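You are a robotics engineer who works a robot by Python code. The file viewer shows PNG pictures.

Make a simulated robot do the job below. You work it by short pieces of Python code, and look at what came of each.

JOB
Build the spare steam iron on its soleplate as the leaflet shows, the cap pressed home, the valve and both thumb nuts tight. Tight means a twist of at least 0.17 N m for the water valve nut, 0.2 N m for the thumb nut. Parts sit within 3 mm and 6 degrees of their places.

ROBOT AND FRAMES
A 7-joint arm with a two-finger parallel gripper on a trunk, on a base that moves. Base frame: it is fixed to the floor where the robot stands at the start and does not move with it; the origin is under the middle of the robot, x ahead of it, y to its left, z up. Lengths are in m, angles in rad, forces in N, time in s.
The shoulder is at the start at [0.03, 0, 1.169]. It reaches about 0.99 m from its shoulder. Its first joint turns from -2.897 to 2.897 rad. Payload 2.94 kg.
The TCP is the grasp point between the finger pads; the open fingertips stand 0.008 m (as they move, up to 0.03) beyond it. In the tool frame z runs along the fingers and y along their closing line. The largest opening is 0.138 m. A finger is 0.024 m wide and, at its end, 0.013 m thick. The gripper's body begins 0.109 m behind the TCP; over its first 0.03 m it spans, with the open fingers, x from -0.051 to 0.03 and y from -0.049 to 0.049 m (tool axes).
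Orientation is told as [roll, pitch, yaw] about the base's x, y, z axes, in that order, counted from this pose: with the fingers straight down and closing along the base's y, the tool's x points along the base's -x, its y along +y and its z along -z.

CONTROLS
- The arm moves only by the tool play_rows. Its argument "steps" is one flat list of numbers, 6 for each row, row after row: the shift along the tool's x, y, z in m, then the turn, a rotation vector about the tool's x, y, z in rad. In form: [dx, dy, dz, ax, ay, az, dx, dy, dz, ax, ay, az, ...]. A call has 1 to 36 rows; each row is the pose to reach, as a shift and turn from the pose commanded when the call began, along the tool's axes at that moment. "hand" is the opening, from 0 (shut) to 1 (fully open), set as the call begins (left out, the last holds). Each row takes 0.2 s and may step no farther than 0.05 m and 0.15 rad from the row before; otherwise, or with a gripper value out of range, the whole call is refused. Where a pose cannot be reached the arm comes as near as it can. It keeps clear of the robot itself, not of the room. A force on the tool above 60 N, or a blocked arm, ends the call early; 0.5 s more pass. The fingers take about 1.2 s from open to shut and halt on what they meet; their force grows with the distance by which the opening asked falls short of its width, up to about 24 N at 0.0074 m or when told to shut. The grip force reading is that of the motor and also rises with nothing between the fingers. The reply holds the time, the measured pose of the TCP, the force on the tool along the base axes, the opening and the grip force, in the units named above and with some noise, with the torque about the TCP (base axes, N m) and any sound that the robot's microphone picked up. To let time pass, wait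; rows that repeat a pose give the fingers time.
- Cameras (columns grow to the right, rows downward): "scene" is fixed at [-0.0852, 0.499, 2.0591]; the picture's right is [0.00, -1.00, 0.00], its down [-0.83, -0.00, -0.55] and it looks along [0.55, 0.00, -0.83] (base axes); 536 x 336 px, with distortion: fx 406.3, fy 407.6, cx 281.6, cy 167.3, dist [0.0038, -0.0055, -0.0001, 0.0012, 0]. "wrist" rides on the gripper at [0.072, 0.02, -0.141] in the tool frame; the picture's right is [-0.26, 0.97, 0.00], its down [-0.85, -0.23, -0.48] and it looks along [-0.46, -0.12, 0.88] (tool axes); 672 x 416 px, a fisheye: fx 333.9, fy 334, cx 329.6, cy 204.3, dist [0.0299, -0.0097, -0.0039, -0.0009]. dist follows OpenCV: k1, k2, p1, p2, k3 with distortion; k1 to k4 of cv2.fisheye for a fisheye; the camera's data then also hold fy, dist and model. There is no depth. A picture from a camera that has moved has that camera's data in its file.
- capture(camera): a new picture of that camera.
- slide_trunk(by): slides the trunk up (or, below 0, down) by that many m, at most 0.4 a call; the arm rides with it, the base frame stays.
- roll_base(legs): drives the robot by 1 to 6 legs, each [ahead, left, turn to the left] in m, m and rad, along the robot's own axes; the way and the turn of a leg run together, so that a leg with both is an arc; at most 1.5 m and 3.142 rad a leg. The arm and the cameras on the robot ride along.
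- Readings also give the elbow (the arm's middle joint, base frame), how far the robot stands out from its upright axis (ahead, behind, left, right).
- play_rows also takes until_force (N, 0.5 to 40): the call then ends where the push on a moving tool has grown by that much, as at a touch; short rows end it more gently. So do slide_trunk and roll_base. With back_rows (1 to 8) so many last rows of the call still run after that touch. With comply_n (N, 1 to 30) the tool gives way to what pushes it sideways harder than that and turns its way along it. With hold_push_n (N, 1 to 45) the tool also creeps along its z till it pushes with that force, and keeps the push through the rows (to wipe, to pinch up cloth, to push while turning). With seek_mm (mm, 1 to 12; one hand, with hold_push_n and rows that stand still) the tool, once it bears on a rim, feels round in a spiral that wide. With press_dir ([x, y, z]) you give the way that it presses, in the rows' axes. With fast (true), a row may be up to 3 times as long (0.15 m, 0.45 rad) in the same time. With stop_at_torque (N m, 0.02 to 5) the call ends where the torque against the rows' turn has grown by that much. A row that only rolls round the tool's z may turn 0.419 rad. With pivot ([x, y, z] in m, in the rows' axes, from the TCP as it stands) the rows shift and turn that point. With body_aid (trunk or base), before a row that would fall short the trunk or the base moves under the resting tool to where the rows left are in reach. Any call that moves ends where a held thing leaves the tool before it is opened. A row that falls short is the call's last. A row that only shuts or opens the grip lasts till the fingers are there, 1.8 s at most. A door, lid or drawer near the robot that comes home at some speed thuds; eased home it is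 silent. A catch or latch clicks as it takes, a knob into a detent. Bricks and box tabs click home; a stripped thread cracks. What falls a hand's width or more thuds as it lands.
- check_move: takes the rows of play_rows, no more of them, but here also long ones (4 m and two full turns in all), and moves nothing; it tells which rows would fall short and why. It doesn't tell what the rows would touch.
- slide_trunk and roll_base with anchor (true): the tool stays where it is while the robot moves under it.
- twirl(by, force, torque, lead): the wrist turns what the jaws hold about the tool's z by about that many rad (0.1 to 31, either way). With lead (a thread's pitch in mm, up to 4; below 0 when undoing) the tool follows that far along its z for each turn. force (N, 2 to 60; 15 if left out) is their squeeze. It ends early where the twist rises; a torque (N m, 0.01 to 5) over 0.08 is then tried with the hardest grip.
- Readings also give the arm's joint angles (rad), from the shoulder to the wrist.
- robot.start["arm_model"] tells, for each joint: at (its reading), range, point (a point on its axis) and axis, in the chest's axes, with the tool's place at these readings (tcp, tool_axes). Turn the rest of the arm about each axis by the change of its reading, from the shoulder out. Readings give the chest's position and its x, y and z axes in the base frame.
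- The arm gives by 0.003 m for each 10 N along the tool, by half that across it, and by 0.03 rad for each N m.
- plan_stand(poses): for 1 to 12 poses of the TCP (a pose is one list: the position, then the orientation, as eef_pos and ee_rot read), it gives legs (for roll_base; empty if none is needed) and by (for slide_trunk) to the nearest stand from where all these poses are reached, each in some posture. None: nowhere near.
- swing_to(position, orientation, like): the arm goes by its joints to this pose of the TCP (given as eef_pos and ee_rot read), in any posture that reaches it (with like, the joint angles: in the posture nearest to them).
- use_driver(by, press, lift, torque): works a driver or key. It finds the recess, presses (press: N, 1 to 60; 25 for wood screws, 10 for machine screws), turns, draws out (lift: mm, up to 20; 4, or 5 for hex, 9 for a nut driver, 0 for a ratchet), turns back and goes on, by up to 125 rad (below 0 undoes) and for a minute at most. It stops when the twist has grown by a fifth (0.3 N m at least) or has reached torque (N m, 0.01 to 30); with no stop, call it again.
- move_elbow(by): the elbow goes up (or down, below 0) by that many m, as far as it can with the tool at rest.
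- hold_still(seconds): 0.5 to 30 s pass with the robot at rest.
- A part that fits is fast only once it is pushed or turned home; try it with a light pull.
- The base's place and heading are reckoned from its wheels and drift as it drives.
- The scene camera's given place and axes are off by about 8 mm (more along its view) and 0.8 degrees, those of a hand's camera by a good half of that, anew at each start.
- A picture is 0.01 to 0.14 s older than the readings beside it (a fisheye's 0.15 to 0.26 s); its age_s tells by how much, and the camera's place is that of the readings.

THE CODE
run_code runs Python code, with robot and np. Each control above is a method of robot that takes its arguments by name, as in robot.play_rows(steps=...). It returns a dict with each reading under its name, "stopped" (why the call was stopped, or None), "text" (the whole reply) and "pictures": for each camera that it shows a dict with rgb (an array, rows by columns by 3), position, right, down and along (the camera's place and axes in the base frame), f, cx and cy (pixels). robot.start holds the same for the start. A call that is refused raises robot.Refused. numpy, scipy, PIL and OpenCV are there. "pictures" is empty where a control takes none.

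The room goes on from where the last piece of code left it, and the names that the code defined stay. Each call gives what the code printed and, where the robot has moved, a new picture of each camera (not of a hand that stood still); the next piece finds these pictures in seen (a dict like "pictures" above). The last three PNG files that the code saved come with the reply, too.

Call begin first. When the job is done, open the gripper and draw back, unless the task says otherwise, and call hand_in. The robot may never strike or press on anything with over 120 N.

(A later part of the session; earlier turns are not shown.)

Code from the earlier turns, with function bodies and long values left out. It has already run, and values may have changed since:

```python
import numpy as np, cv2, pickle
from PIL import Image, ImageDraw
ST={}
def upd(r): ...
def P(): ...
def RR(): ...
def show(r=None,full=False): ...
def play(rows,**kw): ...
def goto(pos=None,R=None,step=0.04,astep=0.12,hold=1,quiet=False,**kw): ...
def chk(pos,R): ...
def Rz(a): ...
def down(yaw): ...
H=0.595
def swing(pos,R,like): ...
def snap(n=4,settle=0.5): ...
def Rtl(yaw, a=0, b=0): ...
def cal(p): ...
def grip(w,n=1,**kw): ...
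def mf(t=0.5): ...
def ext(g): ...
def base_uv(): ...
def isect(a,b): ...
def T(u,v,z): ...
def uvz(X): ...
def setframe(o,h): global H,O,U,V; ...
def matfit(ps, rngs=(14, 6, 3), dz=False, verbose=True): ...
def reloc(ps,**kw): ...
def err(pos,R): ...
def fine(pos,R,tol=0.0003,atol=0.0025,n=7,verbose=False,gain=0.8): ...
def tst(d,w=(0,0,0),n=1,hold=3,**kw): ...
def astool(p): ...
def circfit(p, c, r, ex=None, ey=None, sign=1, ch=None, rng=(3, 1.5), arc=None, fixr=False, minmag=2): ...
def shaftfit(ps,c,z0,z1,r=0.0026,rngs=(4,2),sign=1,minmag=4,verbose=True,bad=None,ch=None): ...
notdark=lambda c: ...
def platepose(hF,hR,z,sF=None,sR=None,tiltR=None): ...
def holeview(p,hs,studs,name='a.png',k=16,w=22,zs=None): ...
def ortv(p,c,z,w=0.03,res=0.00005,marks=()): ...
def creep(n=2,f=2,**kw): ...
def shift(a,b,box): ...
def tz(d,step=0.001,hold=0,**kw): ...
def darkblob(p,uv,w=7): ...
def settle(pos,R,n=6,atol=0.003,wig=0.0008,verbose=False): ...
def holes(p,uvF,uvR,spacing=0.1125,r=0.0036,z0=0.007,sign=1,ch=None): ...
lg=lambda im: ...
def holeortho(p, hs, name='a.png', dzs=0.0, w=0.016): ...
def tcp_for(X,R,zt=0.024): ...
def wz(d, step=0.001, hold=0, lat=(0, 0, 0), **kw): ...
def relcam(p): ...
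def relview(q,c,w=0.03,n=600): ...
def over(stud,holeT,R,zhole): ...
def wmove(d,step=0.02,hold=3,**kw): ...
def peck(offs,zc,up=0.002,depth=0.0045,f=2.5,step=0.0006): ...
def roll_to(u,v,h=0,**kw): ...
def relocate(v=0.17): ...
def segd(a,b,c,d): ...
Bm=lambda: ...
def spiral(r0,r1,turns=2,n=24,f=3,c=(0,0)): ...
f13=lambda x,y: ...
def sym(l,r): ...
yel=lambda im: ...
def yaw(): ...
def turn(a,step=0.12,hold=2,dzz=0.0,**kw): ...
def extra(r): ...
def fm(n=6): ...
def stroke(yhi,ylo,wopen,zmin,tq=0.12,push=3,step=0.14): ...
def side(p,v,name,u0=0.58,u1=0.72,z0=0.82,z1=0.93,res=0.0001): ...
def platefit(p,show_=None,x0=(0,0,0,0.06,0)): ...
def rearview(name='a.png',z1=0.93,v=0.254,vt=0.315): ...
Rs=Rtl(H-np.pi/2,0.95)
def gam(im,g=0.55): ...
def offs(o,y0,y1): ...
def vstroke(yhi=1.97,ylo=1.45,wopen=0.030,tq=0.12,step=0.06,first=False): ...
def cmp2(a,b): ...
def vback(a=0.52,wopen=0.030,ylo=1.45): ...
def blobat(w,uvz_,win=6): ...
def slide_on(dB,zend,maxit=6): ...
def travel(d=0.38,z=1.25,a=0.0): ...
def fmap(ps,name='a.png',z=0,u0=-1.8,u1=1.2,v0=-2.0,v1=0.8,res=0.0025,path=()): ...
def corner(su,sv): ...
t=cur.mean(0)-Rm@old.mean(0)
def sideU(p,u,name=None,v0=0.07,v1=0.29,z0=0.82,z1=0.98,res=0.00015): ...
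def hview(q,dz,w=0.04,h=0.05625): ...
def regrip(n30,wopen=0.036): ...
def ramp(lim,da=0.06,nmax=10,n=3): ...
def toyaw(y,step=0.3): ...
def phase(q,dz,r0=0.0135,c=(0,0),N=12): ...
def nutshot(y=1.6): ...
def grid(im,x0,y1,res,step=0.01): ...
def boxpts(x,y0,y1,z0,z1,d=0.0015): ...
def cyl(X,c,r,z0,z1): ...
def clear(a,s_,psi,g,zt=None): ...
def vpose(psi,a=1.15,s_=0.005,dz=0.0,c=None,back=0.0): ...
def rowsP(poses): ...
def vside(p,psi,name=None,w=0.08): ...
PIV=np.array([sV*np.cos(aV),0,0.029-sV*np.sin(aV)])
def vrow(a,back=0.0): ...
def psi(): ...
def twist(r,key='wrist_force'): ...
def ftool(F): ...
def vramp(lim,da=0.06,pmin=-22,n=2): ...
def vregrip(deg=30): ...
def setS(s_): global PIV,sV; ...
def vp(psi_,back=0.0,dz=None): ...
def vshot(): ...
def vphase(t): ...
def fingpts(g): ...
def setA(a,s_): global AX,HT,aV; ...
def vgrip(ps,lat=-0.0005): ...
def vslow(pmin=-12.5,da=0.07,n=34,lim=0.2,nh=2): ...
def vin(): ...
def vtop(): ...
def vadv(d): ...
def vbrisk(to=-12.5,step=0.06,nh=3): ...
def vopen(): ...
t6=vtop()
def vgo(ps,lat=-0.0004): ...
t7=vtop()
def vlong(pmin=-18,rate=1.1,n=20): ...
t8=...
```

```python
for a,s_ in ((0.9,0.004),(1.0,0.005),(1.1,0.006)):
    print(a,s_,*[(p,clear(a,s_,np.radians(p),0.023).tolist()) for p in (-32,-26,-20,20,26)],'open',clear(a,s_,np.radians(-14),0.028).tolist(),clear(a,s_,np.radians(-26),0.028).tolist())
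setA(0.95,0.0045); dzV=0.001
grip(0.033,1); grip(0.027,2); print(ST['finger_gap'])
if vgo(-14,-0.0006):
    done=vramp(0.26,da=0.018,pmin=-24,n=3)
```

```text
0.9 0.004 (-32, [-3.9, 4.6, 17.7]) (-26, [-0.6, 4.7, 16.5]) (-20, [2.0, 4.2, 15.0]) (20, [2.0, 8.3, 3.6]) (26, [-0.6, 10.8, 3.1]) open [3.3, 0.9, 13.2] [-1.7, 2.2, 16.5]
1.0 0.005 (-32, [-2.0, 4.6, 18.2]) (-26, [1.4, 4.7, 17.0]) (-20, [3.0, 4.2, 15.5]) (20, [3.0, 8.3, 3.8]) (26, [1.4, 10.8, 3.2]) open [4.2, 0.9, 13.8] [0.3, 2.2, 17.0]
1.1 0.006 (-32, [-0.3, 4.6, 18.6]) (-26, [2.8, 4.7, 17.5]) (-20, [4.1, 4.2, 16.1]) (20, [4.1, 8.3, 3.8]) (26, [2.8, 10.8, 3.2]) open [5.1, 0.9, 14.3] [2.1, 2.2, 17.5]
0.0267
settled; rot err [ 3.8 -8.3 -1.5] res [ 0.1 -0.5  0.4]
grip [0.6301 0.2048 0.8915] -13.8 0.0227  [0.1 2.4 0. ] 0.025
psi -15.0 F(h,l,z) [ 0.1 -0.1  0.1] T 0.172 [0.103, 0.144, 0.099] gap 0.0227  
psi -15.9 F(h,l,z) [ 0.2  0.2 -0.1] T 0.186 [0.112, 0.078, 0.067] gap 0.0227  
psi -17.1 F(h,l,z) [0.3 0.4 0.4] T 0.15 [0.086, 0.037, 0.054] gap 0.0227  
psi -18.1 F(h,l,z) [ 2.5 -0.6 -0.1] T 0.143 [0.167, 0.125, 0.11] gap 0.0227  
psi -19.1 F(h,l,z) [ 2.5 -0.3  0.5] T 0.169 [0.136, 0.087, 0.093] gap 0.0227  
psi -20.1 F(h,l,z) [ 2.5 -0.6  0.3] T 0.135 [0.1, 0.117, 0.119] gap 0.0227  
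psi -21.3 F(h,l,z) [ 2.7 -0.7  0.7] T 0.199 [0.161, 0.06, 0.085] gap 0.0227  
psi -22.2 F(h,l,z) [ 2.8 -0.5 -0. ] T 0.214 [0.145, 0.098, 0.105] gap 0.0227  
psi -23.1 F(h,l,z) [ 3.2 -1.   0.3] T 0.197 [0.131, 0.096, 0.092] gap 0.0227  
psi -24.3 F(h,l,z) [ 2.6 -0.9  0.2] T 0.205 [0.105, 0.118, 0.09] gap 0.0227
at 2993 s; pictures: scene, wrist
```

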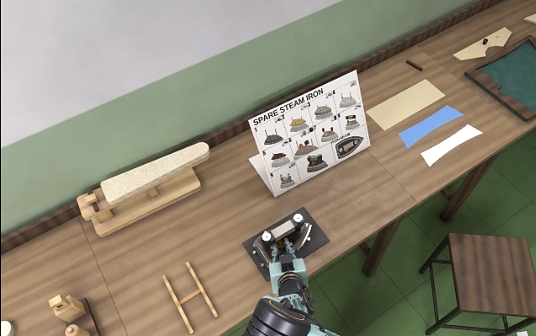

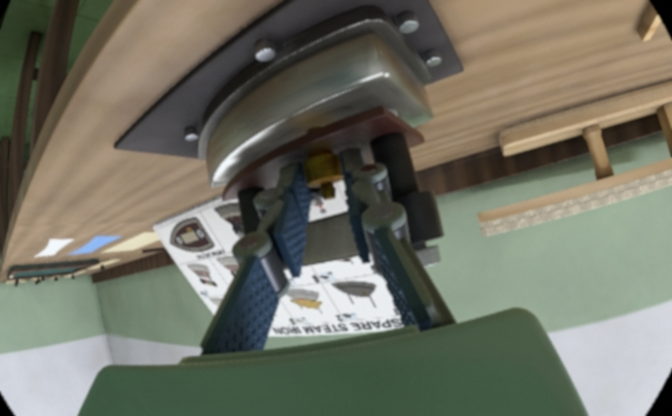

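```python
vopen(); t10=vtop(); ph=vphase(t10); print(ph)
th=ph['vertex']-30; print('theta',th)
st=min(24,th+45+6)
if vgo(st,0.0003):
    done=vlong(pmin=-20,rate=0.6,n=34)
    if not done:
        vopen(); t11=vtop(); print(vphase(t11))
        Image.fromarray(np.hstack([gam(relview(t[0],[*t[1],t[2]],0.036,700)) for t in (t10,t11)])).save('a.png')
```

```text
{'r': 11.23, 'amp': 0.074, 'vertex': 6.2, 'flat': -8.8}
theta -23.8
settled; rot err [-0.7 -2.4  4. ] res [-0.75 -1.05  0.  ]
grip [0.6289 0.2045 0.8919] 24.0 0.0227  [-0.7  0.1 -0.2] -0.012
psi 20.2 F [ 0.4 -1.6 -0.2] T 0.101 gap 0.0227  
psi 16.1 F [0.1 0.4 0.4] T 0.113 gap 0.0227  
psi 12.0 F [ 1.  -0.8 -0.4] T 0.086 gap 0.0227  
psi 7.9 F [ 1.1 -2.5  0. ] T 0.128 gap 0.0227  
psi 3.7 F [ 2.2 -3.3 -0.5] T 0.093 gap 0.0232  
psi -0.6 F [ 2.  -1.9 -1.4] T 0.067 gap 0.0232  
psi -4.7 F [ 2.1 -0.9 -3. ] T 0.007 gap 0.0227  
psi -8.7 F [ 0.1 -0.3 -0.2] T 0.045 gap 0.0227  
psi -12.4 F [0.4 0.4 3.3] T 0.092 gap 0.0227  
psi -16.9 F [ 2.1 -1.3 -0.3] T 0.125 gap 0.0227  
psi -19.5 F [ 2.1 -0.2  1.1] T 0.144 gap 0.0227  
rest [0.116, 0.08, 0.092] 
{'r': 11.23, 'amp': 0.068, 'vertex': 0.2, 'flat': -14.8}
at 3131 s; pictures: scene, wrist, a.png
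```

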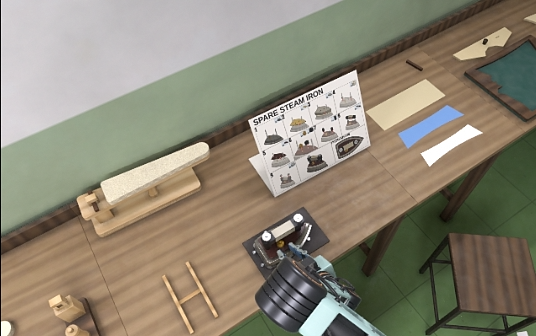

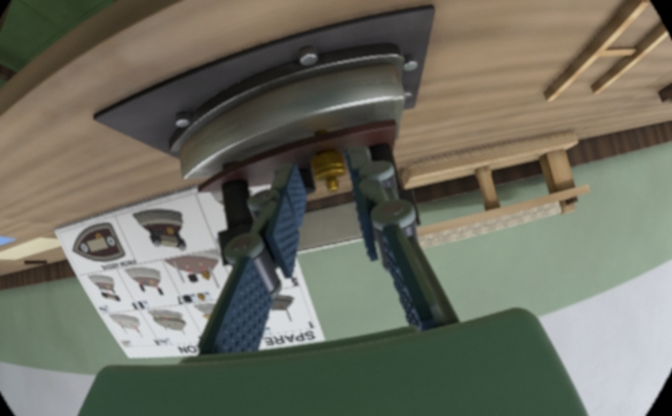

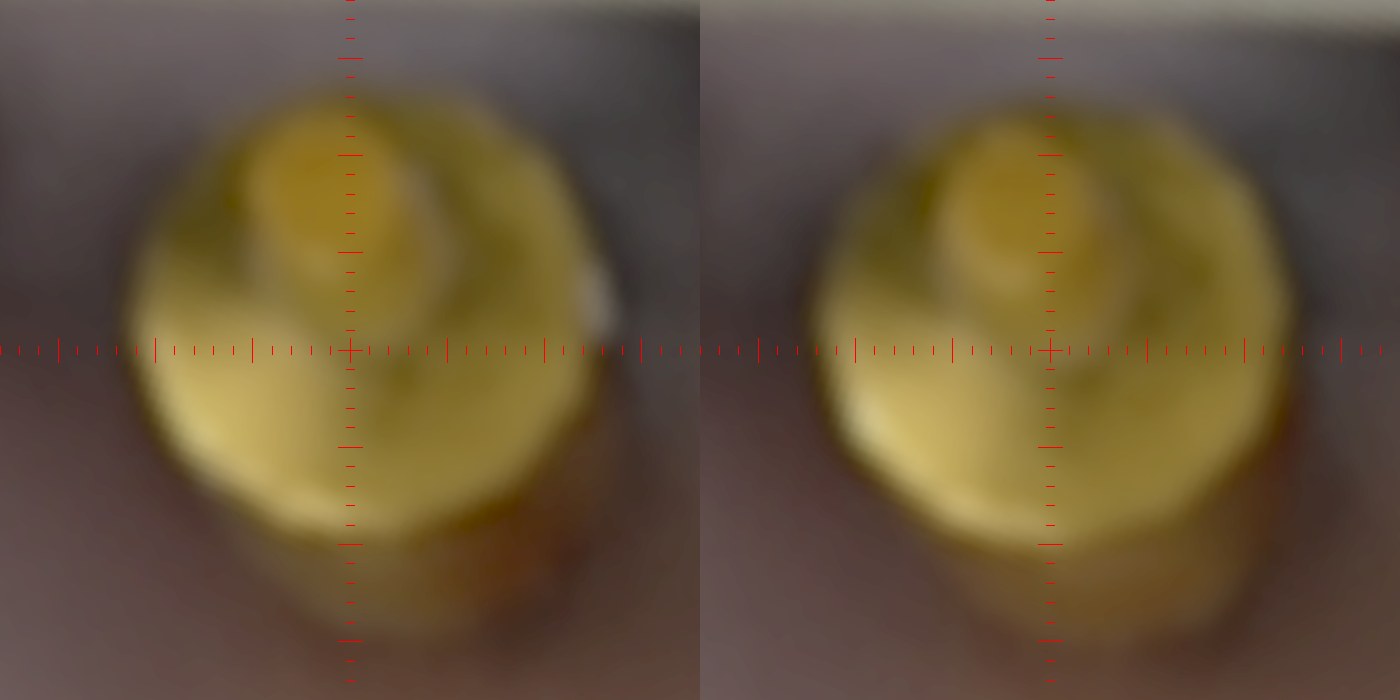

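```python
def vrep(hi,lo,rate,reps,n=10,wopen=0.028):
    for k in range(reps):
        Ts=[]; e=''
        while psi()>lo+0.6:
            d=min(np.radians(rate*0.2*n),np.radians(psi()-lo)); m=max(2,int(round(np.degrees(d)/rate/0.2)))
            F=np.array(ST['wrist_force']); c=RR().T@F/15000*(np.linalg.norm(F)>4)
            r=play([list(np.array(vrow(d*(j+1)/m))+np.r_[c,0,0,0]) for j in range(m)]); e+=extra(r); Ts.append((round(float(psi())),twist(r)))
            if r['stopped'] or 'heard' in e or np.linalg.norm(r['wrist_force'])>14: print(Ts,e,r['stopped'],r['wrist_force']); return True
        print(Ts,'F',ftool(np.array(r['wrist_force'])),'gap',ST['finger_gap'])
        if k<reps-1:
            r=grip(wopen,2); e=extra(r); a=-np.radians(hi-psi()); m=max(2,int(np.ceil(-a/0.06)))
            r=play([vrow(a*(j+1)/m) for j in range(m)]+[vrow(a)],until_force=4); e+=extra(r)
            if r['stopped'] or 'heard' in e: print('return',r['stopped'],e); return True
            r=grip(0.0,4); e=extra(r)
            if e: print(e); return True
    return False
setA(0.88,0.004); dzV=0.0012
if vgo(20,0.0003):
    done=vrep(20,7,2.0,4)
    if not done:
        vopen(); t12=vtop(); print(vphase(t12))
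        Image.fromarray(np.hstack([gam(relview(t[0],[*t[1],t[2]],0.036,700)) for t in (t11,t12)])).save('a.png')
```

```text
settled; rot err [-1.  -2.6  2.4] res [ 0.75 -0.15 -0.35]
grip [0.6302 0.2057 0.8925] 19.7 0.0229  [ 1.7 -2.5  0. ] 0.026
[(17, 0.136), (12, 0.175), (8, 0.193), (7, 0.19)] F [-0.4 -1.7 -0.2] gap 0.0229
[(17, 0.128), (13, 0.094), (8, 0.13), (7, 0.128)] F [ 2.5 -2.1  0.2] gap 0.0229
[(16, 0.117), (12, 0.171), (8, 0.135), (7, 0.153)] F [ 1.9 -1.2  1. ] gap 0.0227
[(17, 0.232), (13, 0.174), (8, 0.146), (7, 0.158)] F [ 2.5 -2.1  0.5] gap 0.0229
{'r': 11.19, 'amp': 0.077, 'vertex': -9.2, 'flat': 5.8}
at 3207 s; pictures: scene, wrist, a.png
```

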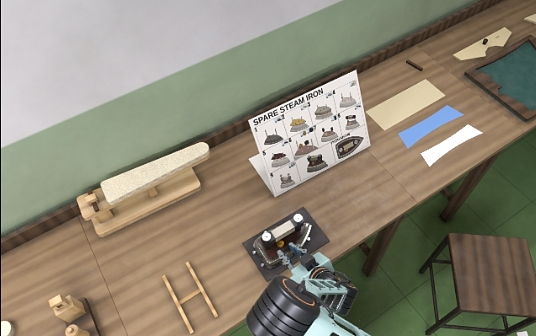

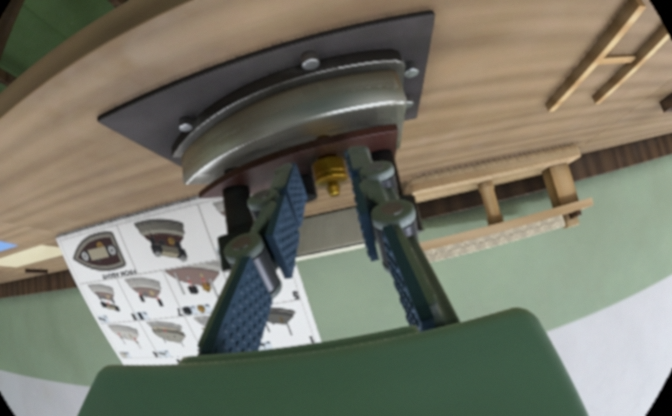

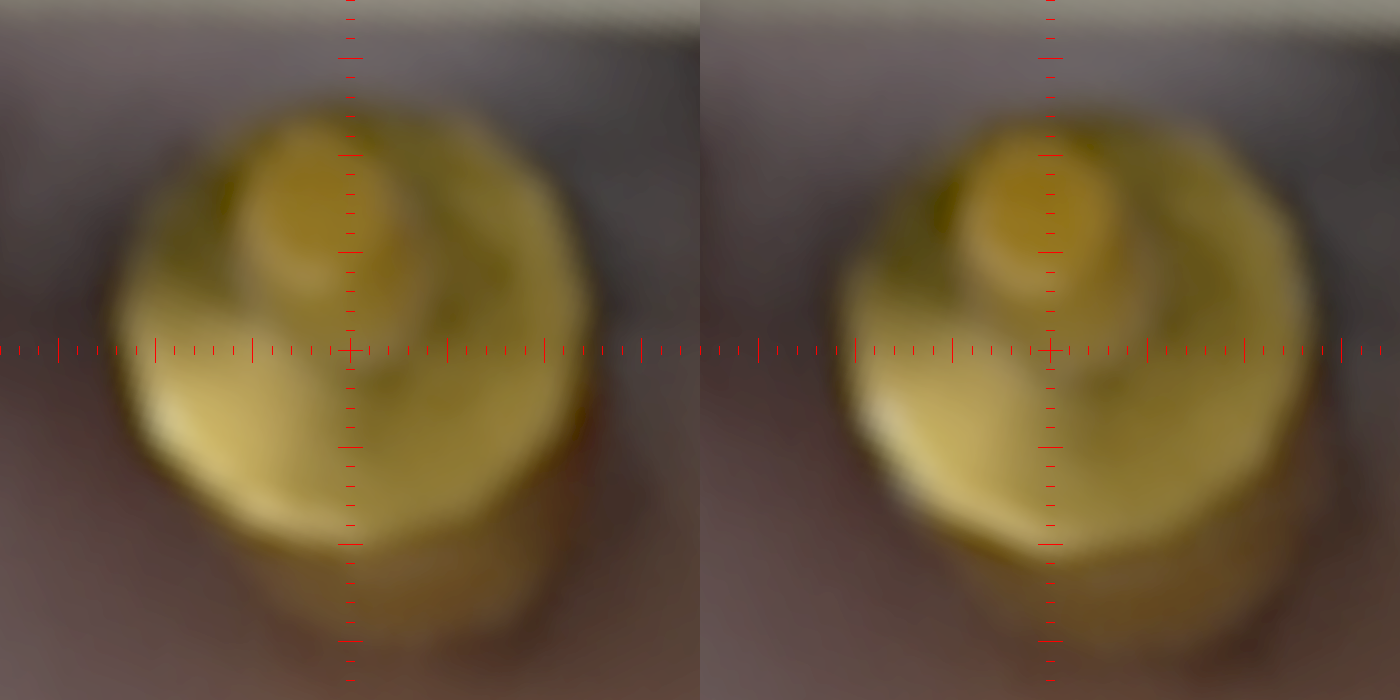

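```python
setA(0.64,0.0015); dzV=0.0012
if vgo(10,0.0):
    done=vrep(9,-4,2.0,4)
    if not done:
        vopen(); t13=vtop(); print(vphase(t13))
        Image.fromarray(np.hstack([gam(relview(t[0],[*t[1],t[2]],0.036,700)) for t in (t12,t13)])).save('a.png')
```

```text
settled; rot err [-0.7 -4.3 -2.5] res [-0.85 -0.25 -0.3 ]
grip [0.628  0.2052 0.8909] 10.1 0.0228  [-0.9  0.5  0.2] 0.021
[(6, 0.148), (2, 0.159), (-2, 0.166), (-4, 0.172)] F [-2.1 -1.4  0.1] gap 0.0228
[(5, 0.139), (1, 0.129), (-3, 0.179), (-4, 0.151)] F [0.8 0.5 1.1] gap 0.023
[(5, 0.139), (1, 0.108), (-3, 0.112), (-4, 0.152)] F [-0.1  0.5 -0.5] gap 0.0225
[(6, 0.118), (2, 0.129), (-2, 0.168), (-4, 0.139)] F [ 1.5 -0.6  0.5] gap 0.023
{'r': 11.21, 'amp': 0.114, 'vertex': -14.0, 'flat': 1.0}
at 3283 s; pictures: scene, wrist, a.png
```

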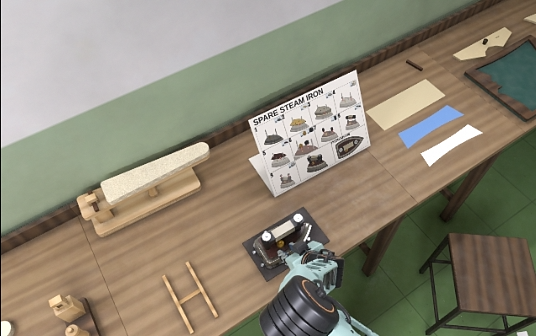

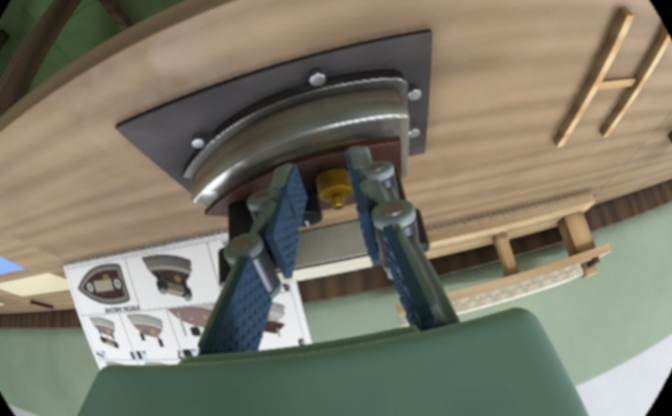

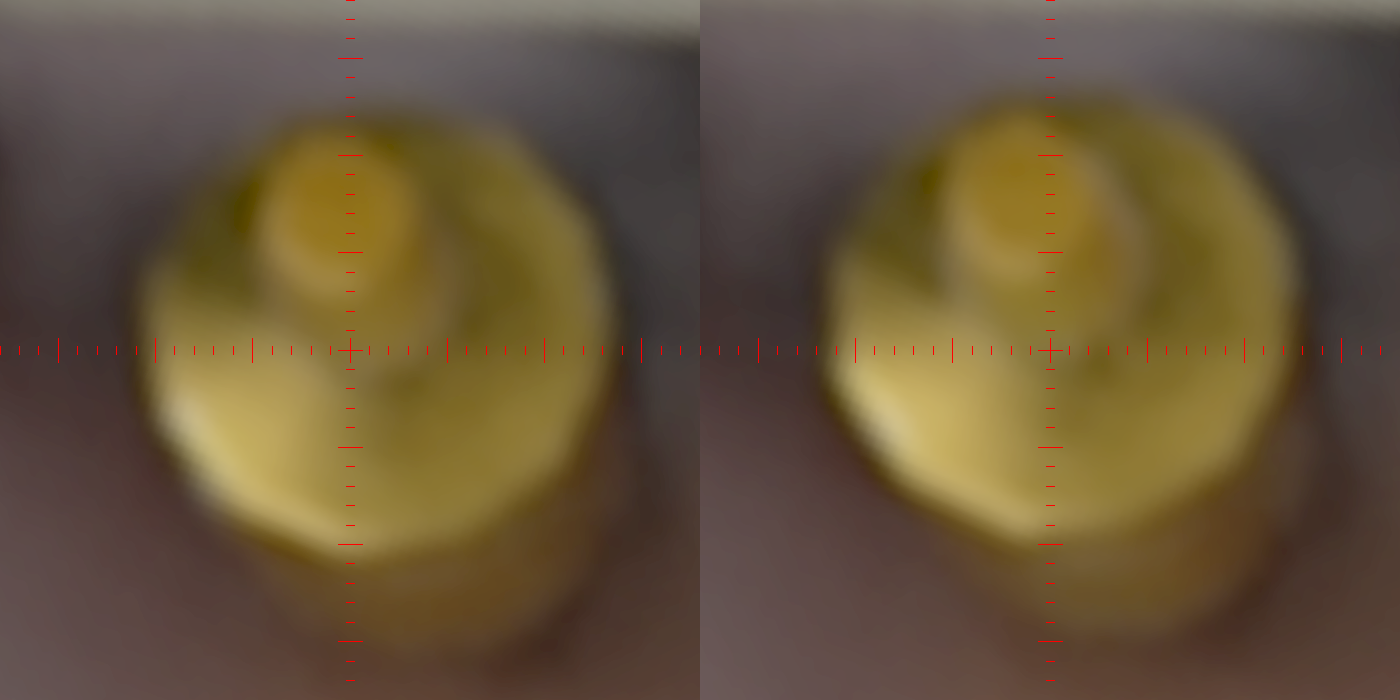

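```python
for a in (0.22,0.28,0.34,0.4):
    for s_ in (-0.007,-0.0055,-0.004):
        print(a,s_,'front',round(s_*1000+12*np.cos(a),1),'zline',round(0.8817+0.012*np.sin(a)+(0.0035-s_)*np.tan(a),4),*[(p,clear(a,s_,np.radians(p),0.023).tolist()) for p in (-8,-4,0,4)],'open',clear(a,s_,np.radians(4),0.029).tolist())
print(ST['joint angles'])
```

```text
0.22 -0.007 front 4.7 zline 0.8867 (-8, [-3.0, 3.2, 16.6]) (-4, [-1.0, 4.9, 14.8]) (0, [1.0, 6.8, 13.1]) (4, [-1.0, 8.7, 11.5]) open [-1.2, 7.5, 10.9]
0.22 -0.0055 front 6.2 zline 0.8863 (-8, [-4.4, 2.2, 15.1]) (-4, [-2.4, 3.6, 13.3]) (0, [-0.5, 5.4, 11.7]) (4, [-2.4, 7.3, 10.1]) open [-2.5, 6.0, 9.4]
0.22 -0.004 front 7.7 zline 0.886 (-8, [-5.6, 1.5, 13.6]) (-4, [-3.6, 2.4, 11.8]) (0, [-1.9, 4.0, 10.2]) (4, [-3.6, 5.9, 8.6]) open [-3.8, 4.7, 7.9]
0.28 -0.007 front 4.5 zline 0.888 (-8, [-1.0, 5.3, 16.7]) (-4, [1.0, 6.3, 15.0]) (0, [3.0, 7.5, 13.3]) (4, [1.0, 8.8, 11.7]) open [0.8, 7.6, 11.1]
0.28 -0.0055 front 6.0 zline 0.8876 (-8, [-2.5, 4.3, 15.2]) (-4, [-0.4, 5.3, 13.5]) (0, [1.5, 6.3, 11.8]) (4, [-0.4, 7.5, 10.2]) open [-0.7, 6.2, 9.6]
0.28 -0.004 front 7.5 zline 0.8872 (-8, [-3.9, 3.4, 13.7]) (-4, [-1.9, 4.3, 12.0]) (0, [-0.0, 5.1, 10.4]) (4, [-1.9, 6.2, 8.8]) open [-2.2, 4.8, 8.1]
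0.34 -0.007 front 4.3 zline 0.8894 (-8, [1.1, 5.5, 17.0]) (-4, [3.1, 6.5, 15.2]) (0, [5.0, 7.7, 13.5]) (4, [3.1, 9.0, 11.9]) open [2.9, 7.8, 11.3]
0.34 -0.0055 front 5.8 zline 0.8889 (-8, [-0.4, 4.7, 15.5]) (-4, [1.6, 5.4, 13.7]) (0, [3.5, 6.5, 12.1]) (4, [1.6, 7.7, 10.4]) open [1.4, 6.4, 9.8]
0.34 -0.004 front 7.3 zline 0.8884 (-8, [-1.9, 3.9, 14.0]) (-4, [0.1, 4.4, 12.2]) (0, [2.0, 5.3, 10.6]) (4, [0.1, 6.4, 9.0]) open [-0.1, 5.0, 8.3]
0.4 -0.007 front 4.1 zline 0.8908 (-8, [3.1, 5.7, 17.2]) (-4, [5.1, 6.7, 15.5]) (0, [7.0, 7.9, 13.8]) (4, [5.1, 9.2, 12.1]) open [4.9, 8.1, 11.6]
0.4 -0.0055 front 5.6 zline 0.8902 (-8, [1.6, 4.8, 15.7]) (-4, [3.6, 5.6, 14.0]) (0, [5.5, 6.7, 12.3]) (4, [3.6, 7.9, 10.7]) open [3.4, 6.7, 10.1]
0.4 -0.004 front 7.1 zline 0.8895 (-8, [0.1, 4.0, 14.2]) (-4, [2.1, 4.6, 12.5]) (0, [4.0, 5.5, 10.8]) (4, [2.1, 6.6, 9.2]) open [1.9, 5.3, 8.6]
[-0.648, 0.827, -0.766, 2.356, -0.607, -0.649, 0.929]
at 3283 s; pictures: none, as the robot has not moved
```

```python
setA(0.35,-0.005); dzV=0.003
p,R=vp(3,0.02,0.012); goto(p,R,step=0.006,astep=0.05,until_force=4,quiet=True)
p,R=vp(3,0.012); goto(p,R,step=0.003,until_force=3,quiet=True); settle(p,R,4)
r=play([vrow(0,-0.002*k) for k in range(1,7)]+[vrow(0,-0.012)],until_force=3); print(r['stopped'],np.round(uvz(P()+RR()@PIV),4))
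if not r['stopped']:
    r=wz(0.006,0.0005,until_force=2.5); print(np.round(uvz(P()+RR()@np.array([0.012,0,0.029])),4))
    wz(-0.0008,0.0008,hold=2)
    r=grip(0.0,4); F=mf(1); print('grip',np.round(uvz(P()+RR()@PIV),4),round(psi(),1),ST['finger_gap'],extra(r),ftool(F),twist(ST,'mean force'))
    s=snap(8); vside(cal(s),np.radians(psi()),'a.png')
    done=vramp(0.26,da=0.018,pmin=-5,n=3)
```

```text
settled; rot err [1.4 3.1 6.8] res [-0.7  -0.25 -0.7 ]
None [0.6291 0.2038 0.8879]
wz [0.6141 0.2056 0.9123] F [-1.1, -0.4, 1.2] M [0.02, 0.03, -0.05] gap 0.0292 stopped in row 8: the force on the tool changed by as much a
[0.6128 0.2055 0.8809]
wz [0.6131 0.2033 0.9133] F [-0.26, -0.16, -0.1] M [-0.03, -0.02, -0.01] gap 0.0292 
grip [0.6282 0.2038 0.886 ] 2.6 0.0227  [-0.4 -0.1  0. ] -0.008
psi 2.2 F(h,l,z) [-0.2 -0.2  0.1] T 0.14 [0.106, 0.105, 0.098] gap 0.0227  
psi 1.2 F(h,l,z) [0.2 0.8 0.1] T 0.181 [0.105, 0.119, 0.05] gap 0.0227  
psi 0.0 F(h,l,z) [-0.2  0.  -0.3] T 0.123 [0.151, 0.081, 0.078] gap 0.0227  
psi -1.1 F(h,l,z) [-0.1  0.4  0.2] T 0.154 [0.091, 0.078, 0.113] gap 0.0227  
psi -1.9 F(h,l,z) [-0.2  0.6  0.1] T 0.188 [0.138, 0.103, 0.12] gap 0.0227  
psi -2.9 F(h,l,z) [ 0.  -0.3  0.1] T 0.176 [0.136, 0.133, 0.113] gap 0.0227  
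psi -4.1 F(h,l,z) [-0.3 -0.1  0.2] T 0.163 [0.187, 0.1, 0.137] gap 0.0227  
psi -5.1 F(h,l,z) [ 2.4 -0.4  0.2] T 0.175 [0.106, 0.085, 0.095] gap 0.0227
at 3319 s; pictures: scene, wrist, a.png
```

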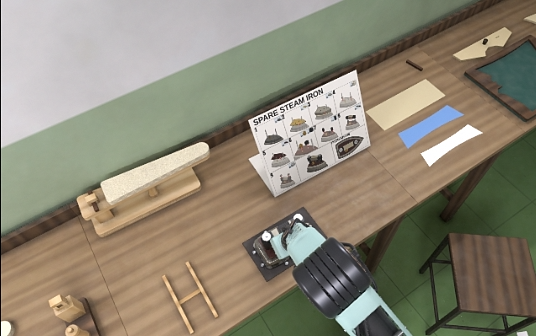

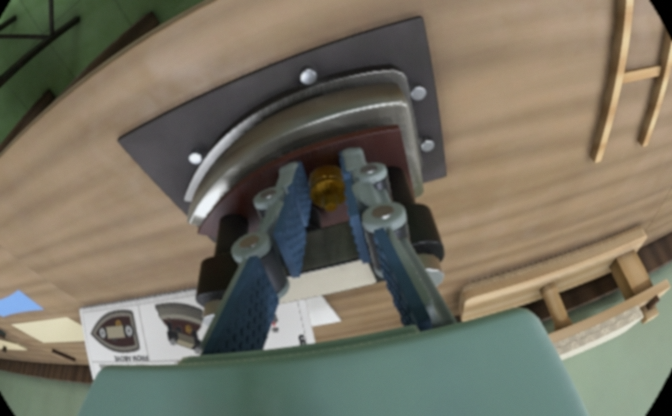

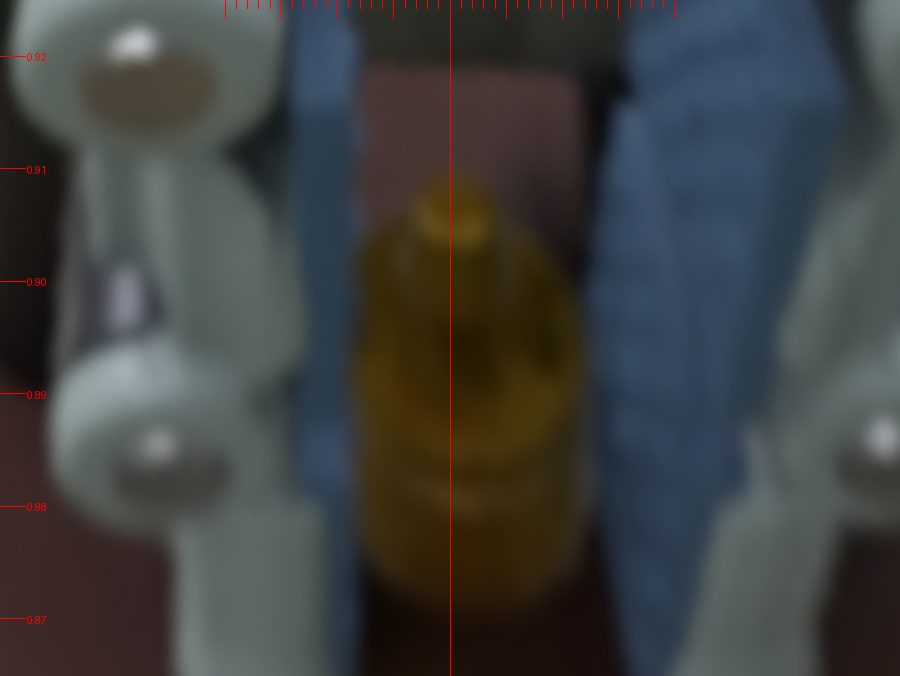

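```python
def vback(hi,wopen=0.028):
    r=grip(wopen,2); a=-np.radians(hi-psi()); m=max(2,int(np.ceil(abs(a)/0.05)))
    r=play([vrow(a*(j+1)/m) for j in range(m)]+[vrow(a)],until_force=4)
    if r['stopped']: print('return stopped'); return False
    r=grip(0.0,4); F=mf(0.5)
    if np.linalg.norm(F)>2: play([list(np.r_[RR().T@F/12000,0,0,0])]); F=mf(0.5)
    return True
for th_ in (0.20,0.24,0.28,0.32):
    if not vback(3): break
    t0=twist(ST,'mean force'); d=np.radians(8); m=5
    r=play([vrow(d*(j+1)/m) for j in range(m)],stop_at_torque=th_)
    print(th_,'start',t0,'psi',round(psi(),1),ftool(np.array(r['wrist_force'])),twist(r),ST['finger_gap'],(r['stopped'] or 'no stop')[:50],extra(r))
    if not r['stopped']: break
```

```text
0.2 start 0.025 psi -4.6 [ 1.5 -1.  -0.3] 0.164 0.0227 no stop
at 3325 s; pictures: scene, wrist
```

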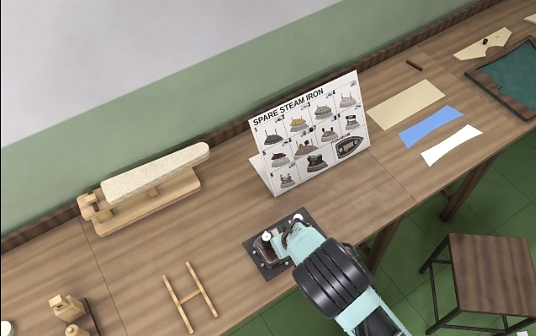

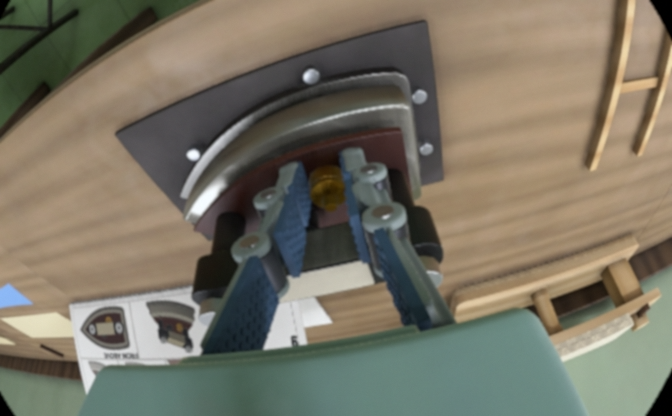

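```python
vopen(); t14=vtop(); print(vphase(t14))
goto(T(0.572,0.205,0.98),Rtl(H,0.2),step=0.015,quiet=True)
goto(T(0.60,0.26,1.07),down(H),quiet=True)
Rs0=Rs.copy() if 'Rs0' not in globals() else Rs0
Rs=Rz(H-0.5872849)@Rs0
print(chk(T(0.63,0.315,0.905),Rs)[:150])
s1=rearview('a.png',z1=0.96,v=0.21)
```

```text
{'r': 11.2, 'amp': 0.091, 'vertex': 13.3, 'flat': -1.7}
would fall short: row 3, 4, 5, 6 (row 3: joint 7 at its end (1 is at the shoulder); short by 0.029 m and 0.314 rad; another posture of the arm reaches
at 3352 s; pictures: scene, wrist, a.png
```

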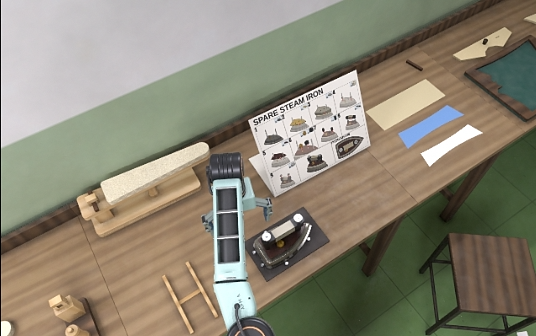

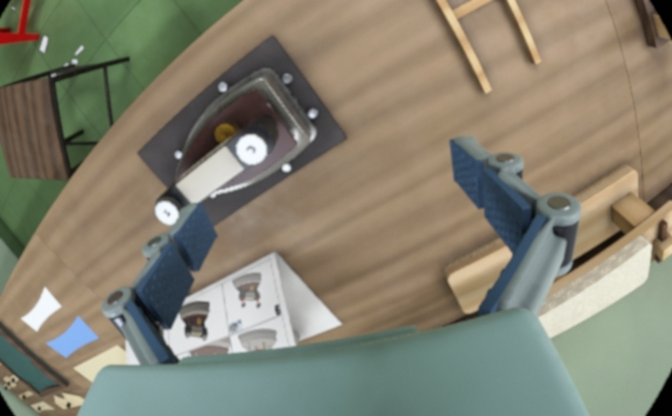

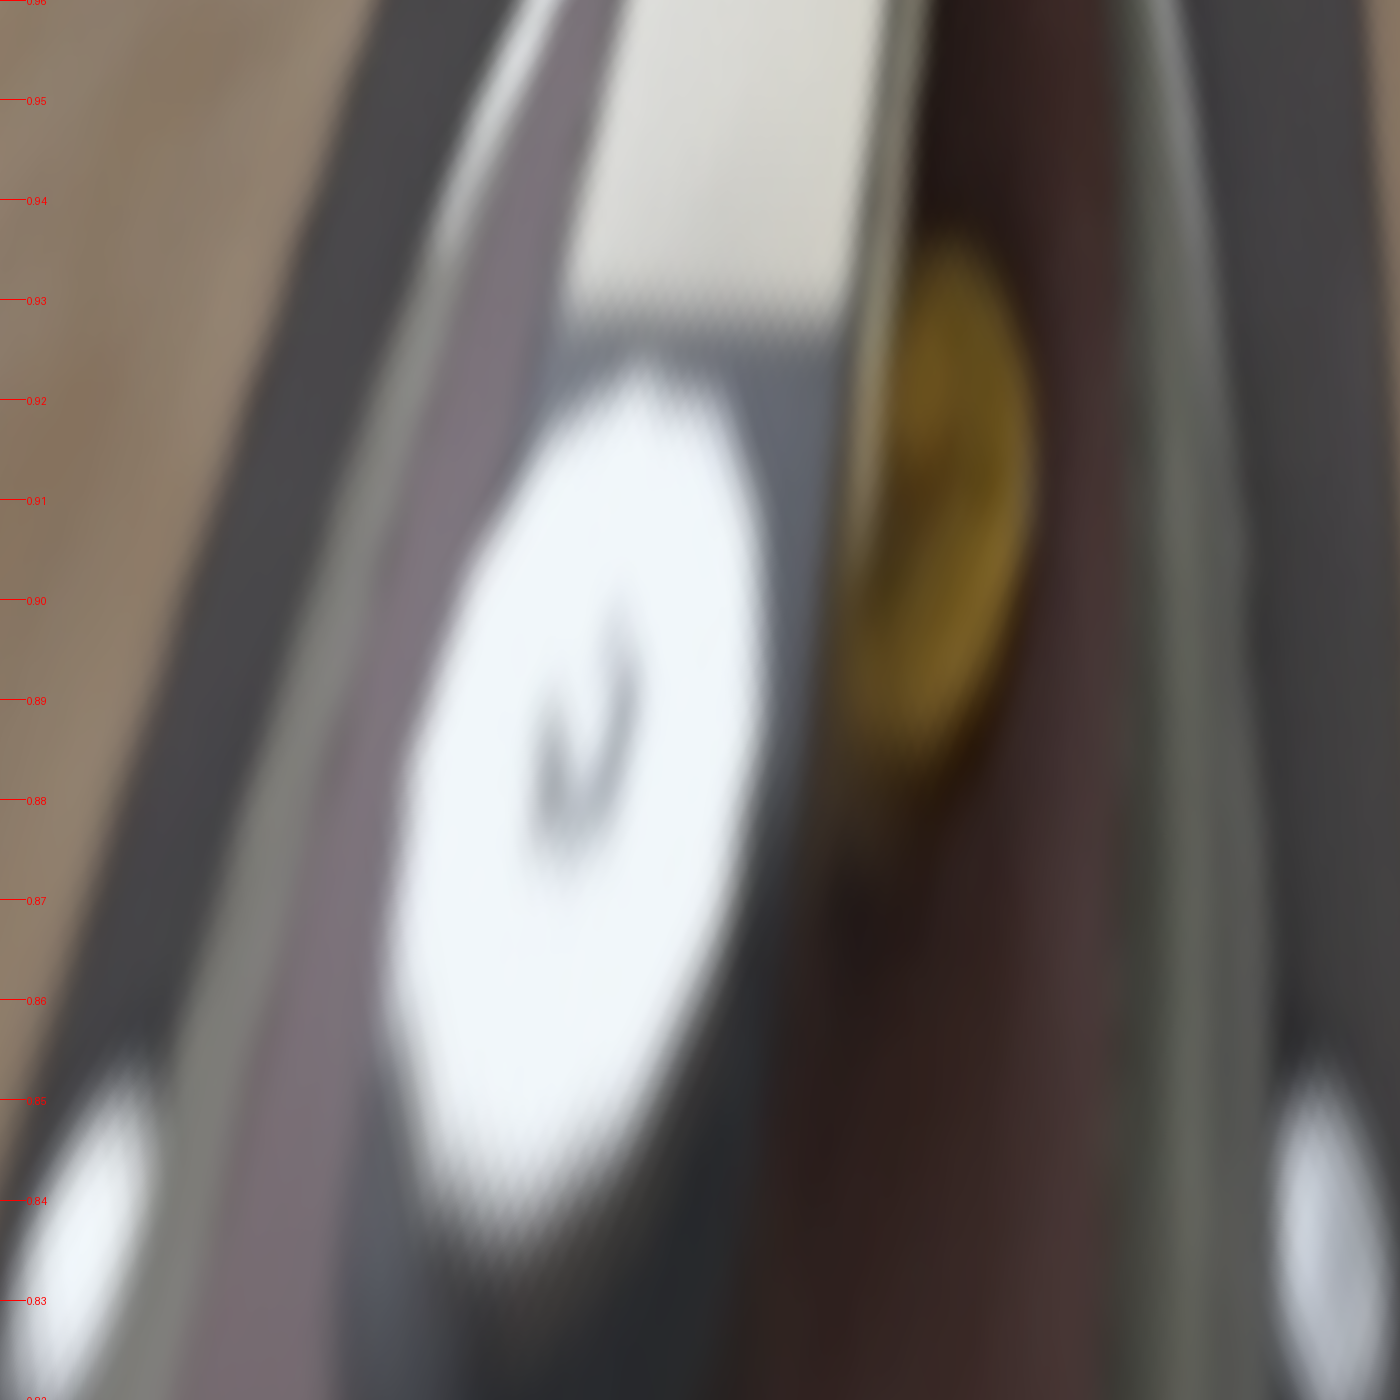

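```python
print(ST['joint angles'],np.round(uvz(P()),3))
goto(T(0.60,0.30,1.22),RR(),step=0.02,quiet=True)
r=swing(T(0.56,0.28,1.24),down(H),[-0.1,0.2,0,1.6,0,1.3,0]); show(r); print(ST['joint angles'])
goto(T(0.68,0.30,1.06),down(H-0.5),quiet=True)
t=chk(T(0.66,0.36,1.0),Rs); print(t[:150])
if t.startswith('every'): s1=rearview('a.png',z1=0.96,v=0.21)
```

```text
[-0.745, 1.522, -1.81, 1.307, -1.564, -1.815, 2.932] [0.68 0.3  1.06]
Traceback (most recent call last):
  File "code225", line 3, in <module>
    r=swing(T(0.56,0.28,1.24),down(H),[-0.1,0.2,0,1.6,0,1.3,0]); show(r); print(ST['joint angles'])
  File "code13", line 3, in swing
    return upd(robot.swing_to(position=[float(x) for x in pos],orientation=[float(x) for x in R2rpy(R)],like=[float(x) for x in like]))
               ~~~~~~~~~~~~~~^^^^^^^^^^^^^^^^^^^^^^^^^^^^^^^^^^^^^^^^^^^^^^^^^^^^^^^^^^^^^^^^^^^^^^^^^^^^^^^^^^^^^^^^^^^^^^^^^^^^^^^^^
Refused: it found no way there; nothing moved
at 3354 s; pictures: scene, wrist
```

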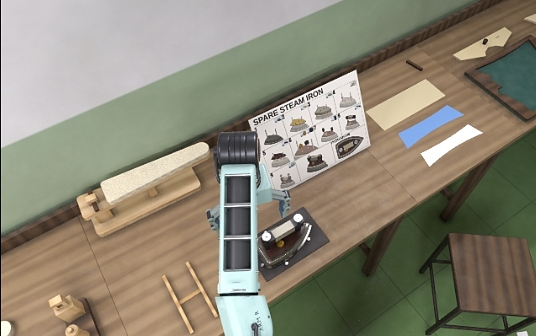

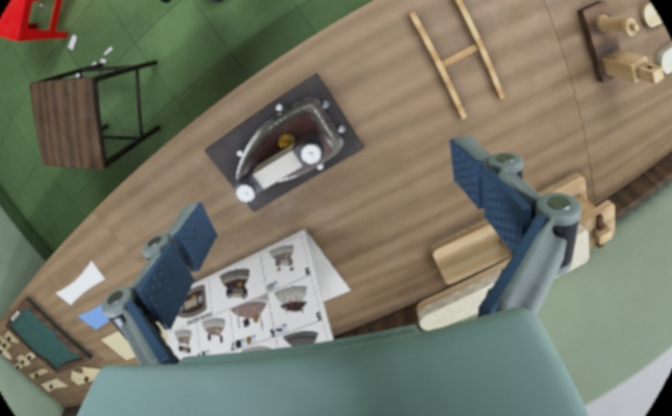

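```python
import inspect
r=robot.hold_still(seconds=0.5); upd(r)
print(r['text'])
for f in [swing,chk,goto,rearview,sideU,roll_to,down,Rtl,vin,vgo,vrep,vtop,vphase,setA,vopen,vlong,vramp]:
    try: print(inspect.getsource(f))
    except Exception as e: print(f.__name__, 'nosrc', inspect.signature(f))
```

```text
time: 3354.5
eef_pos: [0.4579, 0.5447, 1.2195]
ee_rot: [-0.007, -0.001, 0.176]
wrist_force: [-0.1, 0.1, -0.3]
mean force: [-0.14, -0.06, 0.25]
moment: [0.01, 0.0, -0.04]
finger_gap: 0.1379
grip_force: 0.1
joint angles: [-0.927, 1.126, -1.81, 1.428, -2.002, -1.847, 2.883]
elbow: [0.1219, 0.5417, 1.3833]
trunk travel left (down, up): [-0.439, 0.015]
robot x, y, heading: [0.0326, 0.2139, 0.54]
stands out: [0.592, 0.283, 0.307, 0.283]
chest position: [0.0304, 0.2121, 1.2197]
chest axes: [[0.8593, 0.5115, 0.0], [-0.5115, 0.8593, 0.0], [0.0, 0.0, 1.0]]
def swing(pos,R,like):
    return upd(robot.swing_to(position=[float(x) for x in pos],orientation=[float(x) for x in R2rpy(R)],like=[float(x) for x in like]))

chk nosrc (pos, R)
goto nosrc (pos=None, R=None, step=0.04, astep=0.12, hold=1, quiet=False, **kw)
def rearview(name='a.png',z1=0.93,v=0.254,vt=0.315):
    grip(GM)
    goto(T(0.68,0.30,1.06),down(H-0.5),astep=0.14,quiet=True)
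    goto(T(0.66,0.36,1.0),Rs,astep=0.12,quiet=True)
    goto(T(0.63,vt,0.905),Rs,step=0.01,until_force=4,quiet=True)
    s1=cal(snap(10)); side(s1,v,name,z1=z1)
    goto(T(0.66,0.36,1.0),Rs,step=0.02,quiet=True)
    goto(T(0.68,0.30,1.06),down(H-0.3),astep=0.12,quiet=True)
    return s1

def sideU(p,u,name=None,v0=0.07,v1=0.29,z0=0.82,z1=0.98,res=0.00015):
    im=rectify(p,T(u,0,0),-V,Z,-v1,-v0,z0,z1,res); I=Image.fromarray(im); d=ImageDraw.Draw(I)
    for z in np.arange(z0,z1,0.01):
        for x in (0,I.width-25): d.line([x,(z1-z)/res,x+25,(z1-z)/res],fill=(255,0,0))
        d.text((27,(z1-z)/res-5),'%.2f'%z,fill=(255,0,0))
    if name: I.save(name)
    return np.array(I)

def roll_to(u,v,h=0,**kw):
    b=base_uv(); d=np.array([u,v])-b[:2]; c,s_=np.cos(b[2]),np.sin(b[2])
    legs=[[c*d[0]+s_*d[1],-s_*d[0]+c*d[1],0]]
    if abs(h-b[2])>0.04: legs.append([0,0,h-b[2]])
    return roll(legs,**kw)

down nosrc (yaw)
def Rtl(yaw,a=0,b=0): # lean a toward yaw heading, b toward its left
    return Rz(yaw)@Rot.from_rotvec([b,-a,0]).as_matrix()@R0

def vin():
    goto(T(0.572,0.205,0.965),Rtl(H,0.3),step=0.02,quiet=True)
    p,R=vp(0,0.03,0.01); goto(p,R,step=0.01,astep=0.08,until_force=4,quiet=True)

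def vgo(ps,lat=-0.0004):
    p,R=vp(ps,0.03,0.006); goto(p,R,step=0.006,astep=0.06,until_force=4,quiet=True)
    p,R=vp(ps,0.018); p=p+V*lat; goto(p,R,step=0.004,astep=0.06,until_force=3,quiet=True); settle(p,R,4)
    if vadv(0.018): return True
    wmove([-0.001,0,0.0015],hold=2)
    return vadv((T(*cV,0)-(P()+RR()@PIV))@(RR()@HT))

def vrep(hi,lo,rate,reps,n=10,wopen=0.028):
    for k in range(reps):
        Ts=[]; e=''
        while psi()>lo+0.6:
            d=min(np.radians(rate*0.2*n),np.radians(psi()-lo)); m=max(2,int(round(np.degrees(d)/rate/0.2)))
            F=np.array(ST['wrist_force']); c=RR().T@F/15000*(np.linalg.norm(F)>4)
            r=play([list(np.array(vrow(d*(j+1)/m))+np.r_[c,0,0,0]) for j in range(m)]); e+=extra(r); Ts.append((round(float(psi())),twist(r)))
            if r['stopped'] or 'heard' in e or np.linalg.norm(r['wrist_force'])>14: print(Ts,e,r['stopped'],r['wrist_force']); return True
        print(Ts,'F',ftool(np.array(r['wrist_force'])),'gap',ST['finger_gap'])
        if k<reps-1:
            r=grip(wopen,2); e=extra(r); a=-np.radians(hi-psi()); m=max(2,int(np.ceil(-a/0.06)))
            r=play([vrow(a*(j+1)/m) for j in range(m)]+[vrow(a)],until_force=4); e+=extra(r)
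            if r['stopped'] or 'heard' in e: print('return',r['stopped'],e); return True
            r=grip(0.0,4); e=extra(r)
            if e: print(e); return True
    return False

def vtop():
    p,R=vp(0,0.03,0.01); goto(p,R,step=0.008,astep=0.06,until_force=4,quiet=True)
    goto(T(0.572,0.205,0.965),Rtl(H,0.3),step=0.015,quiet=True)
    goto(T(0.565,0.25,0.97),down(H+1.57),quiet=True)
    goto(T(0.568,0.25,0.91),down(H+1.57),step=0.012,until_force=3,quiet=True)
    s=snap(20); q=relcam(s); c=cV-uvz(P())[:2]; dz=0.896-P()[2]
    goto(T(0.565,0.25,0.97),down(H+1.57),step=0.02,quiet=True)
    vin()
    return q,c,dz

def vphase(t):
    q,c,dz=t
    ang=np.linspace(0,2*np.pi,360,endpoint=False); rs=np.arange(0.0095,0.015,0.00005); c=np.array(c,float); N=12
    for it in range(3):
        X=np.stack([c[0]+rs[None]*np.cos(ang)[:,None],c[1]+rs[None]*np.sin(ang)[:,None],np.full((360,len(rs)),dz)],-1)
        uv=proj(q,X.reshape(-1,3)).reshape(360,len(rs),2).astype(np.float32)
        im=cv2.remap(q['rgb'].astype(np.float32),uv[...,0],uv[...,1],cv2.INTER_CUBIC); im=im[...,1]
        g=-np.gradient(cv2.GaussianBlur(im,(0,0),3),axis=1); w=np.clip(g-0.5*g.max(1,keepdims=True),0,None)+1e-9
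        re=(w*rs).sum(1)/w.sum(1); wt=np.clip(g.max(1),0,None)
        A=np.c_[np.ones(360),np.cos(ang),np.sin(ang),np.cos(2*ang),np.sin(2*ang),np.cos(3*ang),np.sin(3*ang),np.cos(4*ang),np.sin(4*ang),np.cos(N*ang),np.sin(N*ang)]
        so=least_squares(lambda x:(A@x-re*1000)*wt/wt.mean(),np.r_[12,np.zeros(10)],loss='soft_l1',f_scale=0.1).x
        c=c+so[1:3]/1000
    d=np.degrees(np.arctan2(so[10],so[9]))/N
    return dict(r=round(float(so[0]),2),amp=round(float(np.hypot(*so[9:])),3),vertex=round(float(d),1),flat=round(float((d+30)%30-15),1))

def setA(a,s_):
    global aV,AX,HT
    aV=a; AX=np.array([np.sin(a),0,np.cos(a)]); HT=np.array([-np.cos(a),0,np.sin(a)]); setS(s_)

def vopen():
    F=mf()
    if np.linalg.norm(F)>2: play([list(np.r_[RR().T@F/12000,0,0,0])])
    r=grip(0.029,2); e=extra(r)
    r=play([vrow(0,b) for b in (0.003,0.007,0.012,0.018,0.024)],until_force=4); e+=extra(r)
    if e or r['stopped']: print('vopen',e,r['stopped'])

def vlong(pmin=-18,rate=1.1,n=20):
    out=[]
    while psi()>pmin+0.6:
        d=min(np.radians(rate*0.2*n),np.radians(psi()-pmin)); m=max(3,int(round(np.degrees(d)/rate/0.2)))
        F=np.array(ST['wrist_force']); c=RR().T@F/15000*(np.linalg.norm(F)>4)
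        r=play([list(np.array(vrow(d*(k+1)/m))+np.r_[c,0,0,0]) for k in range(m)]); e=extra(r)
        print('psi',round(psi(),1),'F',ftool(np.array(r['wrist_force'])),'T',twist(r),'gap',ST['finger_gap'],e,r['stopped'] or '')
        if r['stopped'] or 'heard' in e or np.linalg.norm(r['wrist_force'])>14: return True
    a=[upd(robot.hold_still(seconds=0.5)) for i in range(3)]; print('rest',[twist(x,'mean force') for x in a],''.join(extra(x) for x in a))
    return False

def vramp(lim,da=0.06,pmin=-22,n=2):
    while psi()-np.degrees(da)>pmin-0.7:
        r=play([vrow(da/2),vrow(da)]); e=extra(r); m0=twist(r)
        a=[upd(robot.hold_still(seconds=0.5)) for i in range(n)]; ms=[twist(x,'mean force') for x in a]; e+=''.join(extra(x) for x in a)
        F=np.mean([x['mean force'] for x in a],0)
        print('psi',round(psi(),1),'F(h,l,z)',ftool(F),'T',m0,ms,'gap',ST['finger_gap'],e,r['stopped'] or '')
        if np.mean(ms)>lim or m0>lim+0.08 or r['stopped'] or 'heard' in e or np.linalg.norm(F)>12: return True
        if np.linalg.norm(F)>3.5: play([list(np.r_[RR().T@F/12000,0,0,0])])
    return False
at 3355 s; pictures: scene, wrist
```

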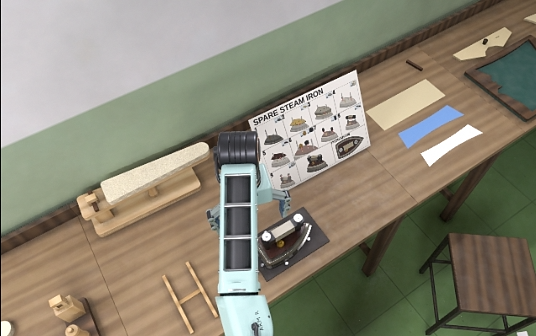

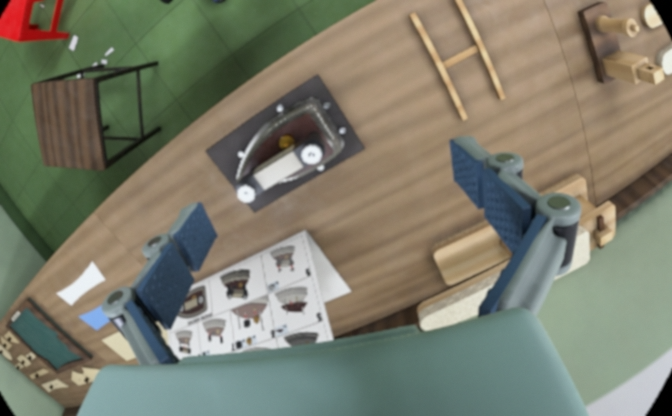

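```python
r=roll_to(0.0,0.2,0.0); print(base_uv(), uvz(P()))
ok=False
for tgt,R,like in [((0.48,0.21,1.22),Rtl(H,0.5),[0.05,0.2,0,1.7,0,1.2,0]),((0.5,0.25,1.22),down(H),[0.05,0.2,0,1.7,0,1.2,0]),((0.48,0.21,1.25),Rtl(H,0.9),[0.05,0.2,0,1.7,0,1.2,0])]:
    try:
        r=swing(T(*tgt),R,like); ok=True; print(r['text']); break
    except robot.Refused as e: print('refused',tgt,e)
```

```text
dt 1.6 [-0.006   0.2015 -0.0074] None [0.593, 0.283, 0.308, 0.283]
[-0.006   0.2015 -0.0074] [0.5349 0.2649 1.2192]
time: 3360.9
eef_pos: [0.3941, 0.4108, 1.2196]
ee_rot: [0.001, -0.504, 0.48]
wrist_force: [-0.4, 0.3, 0.0]
moment: [0.0, 0.01, 0.02]
finger_gap: 0.1379
grip_force: 0.0
joint angles: [-0.052, -0.112, -0.014, 2.14, -0.033, 0.609, 0.056]
elbow: [-0.0114, 0.1884, 1.5818]
trunk travel left (down, up): [-0.44, 0.013]
robot x, y, heading: [-0.0328, 0.1789, 0.472]
stands out: [0.499, 0.283, 0.287, 0.283]
chest position: [-0.0304, 0.177, 1.2203]
chest axes: [[0.8891, 0.4578, 0.0], [-0.4578, 0.8891, 0.0001], [0.0, -0.0001, 1.0]]
at 3361 s; pictures: scene, wrist
```

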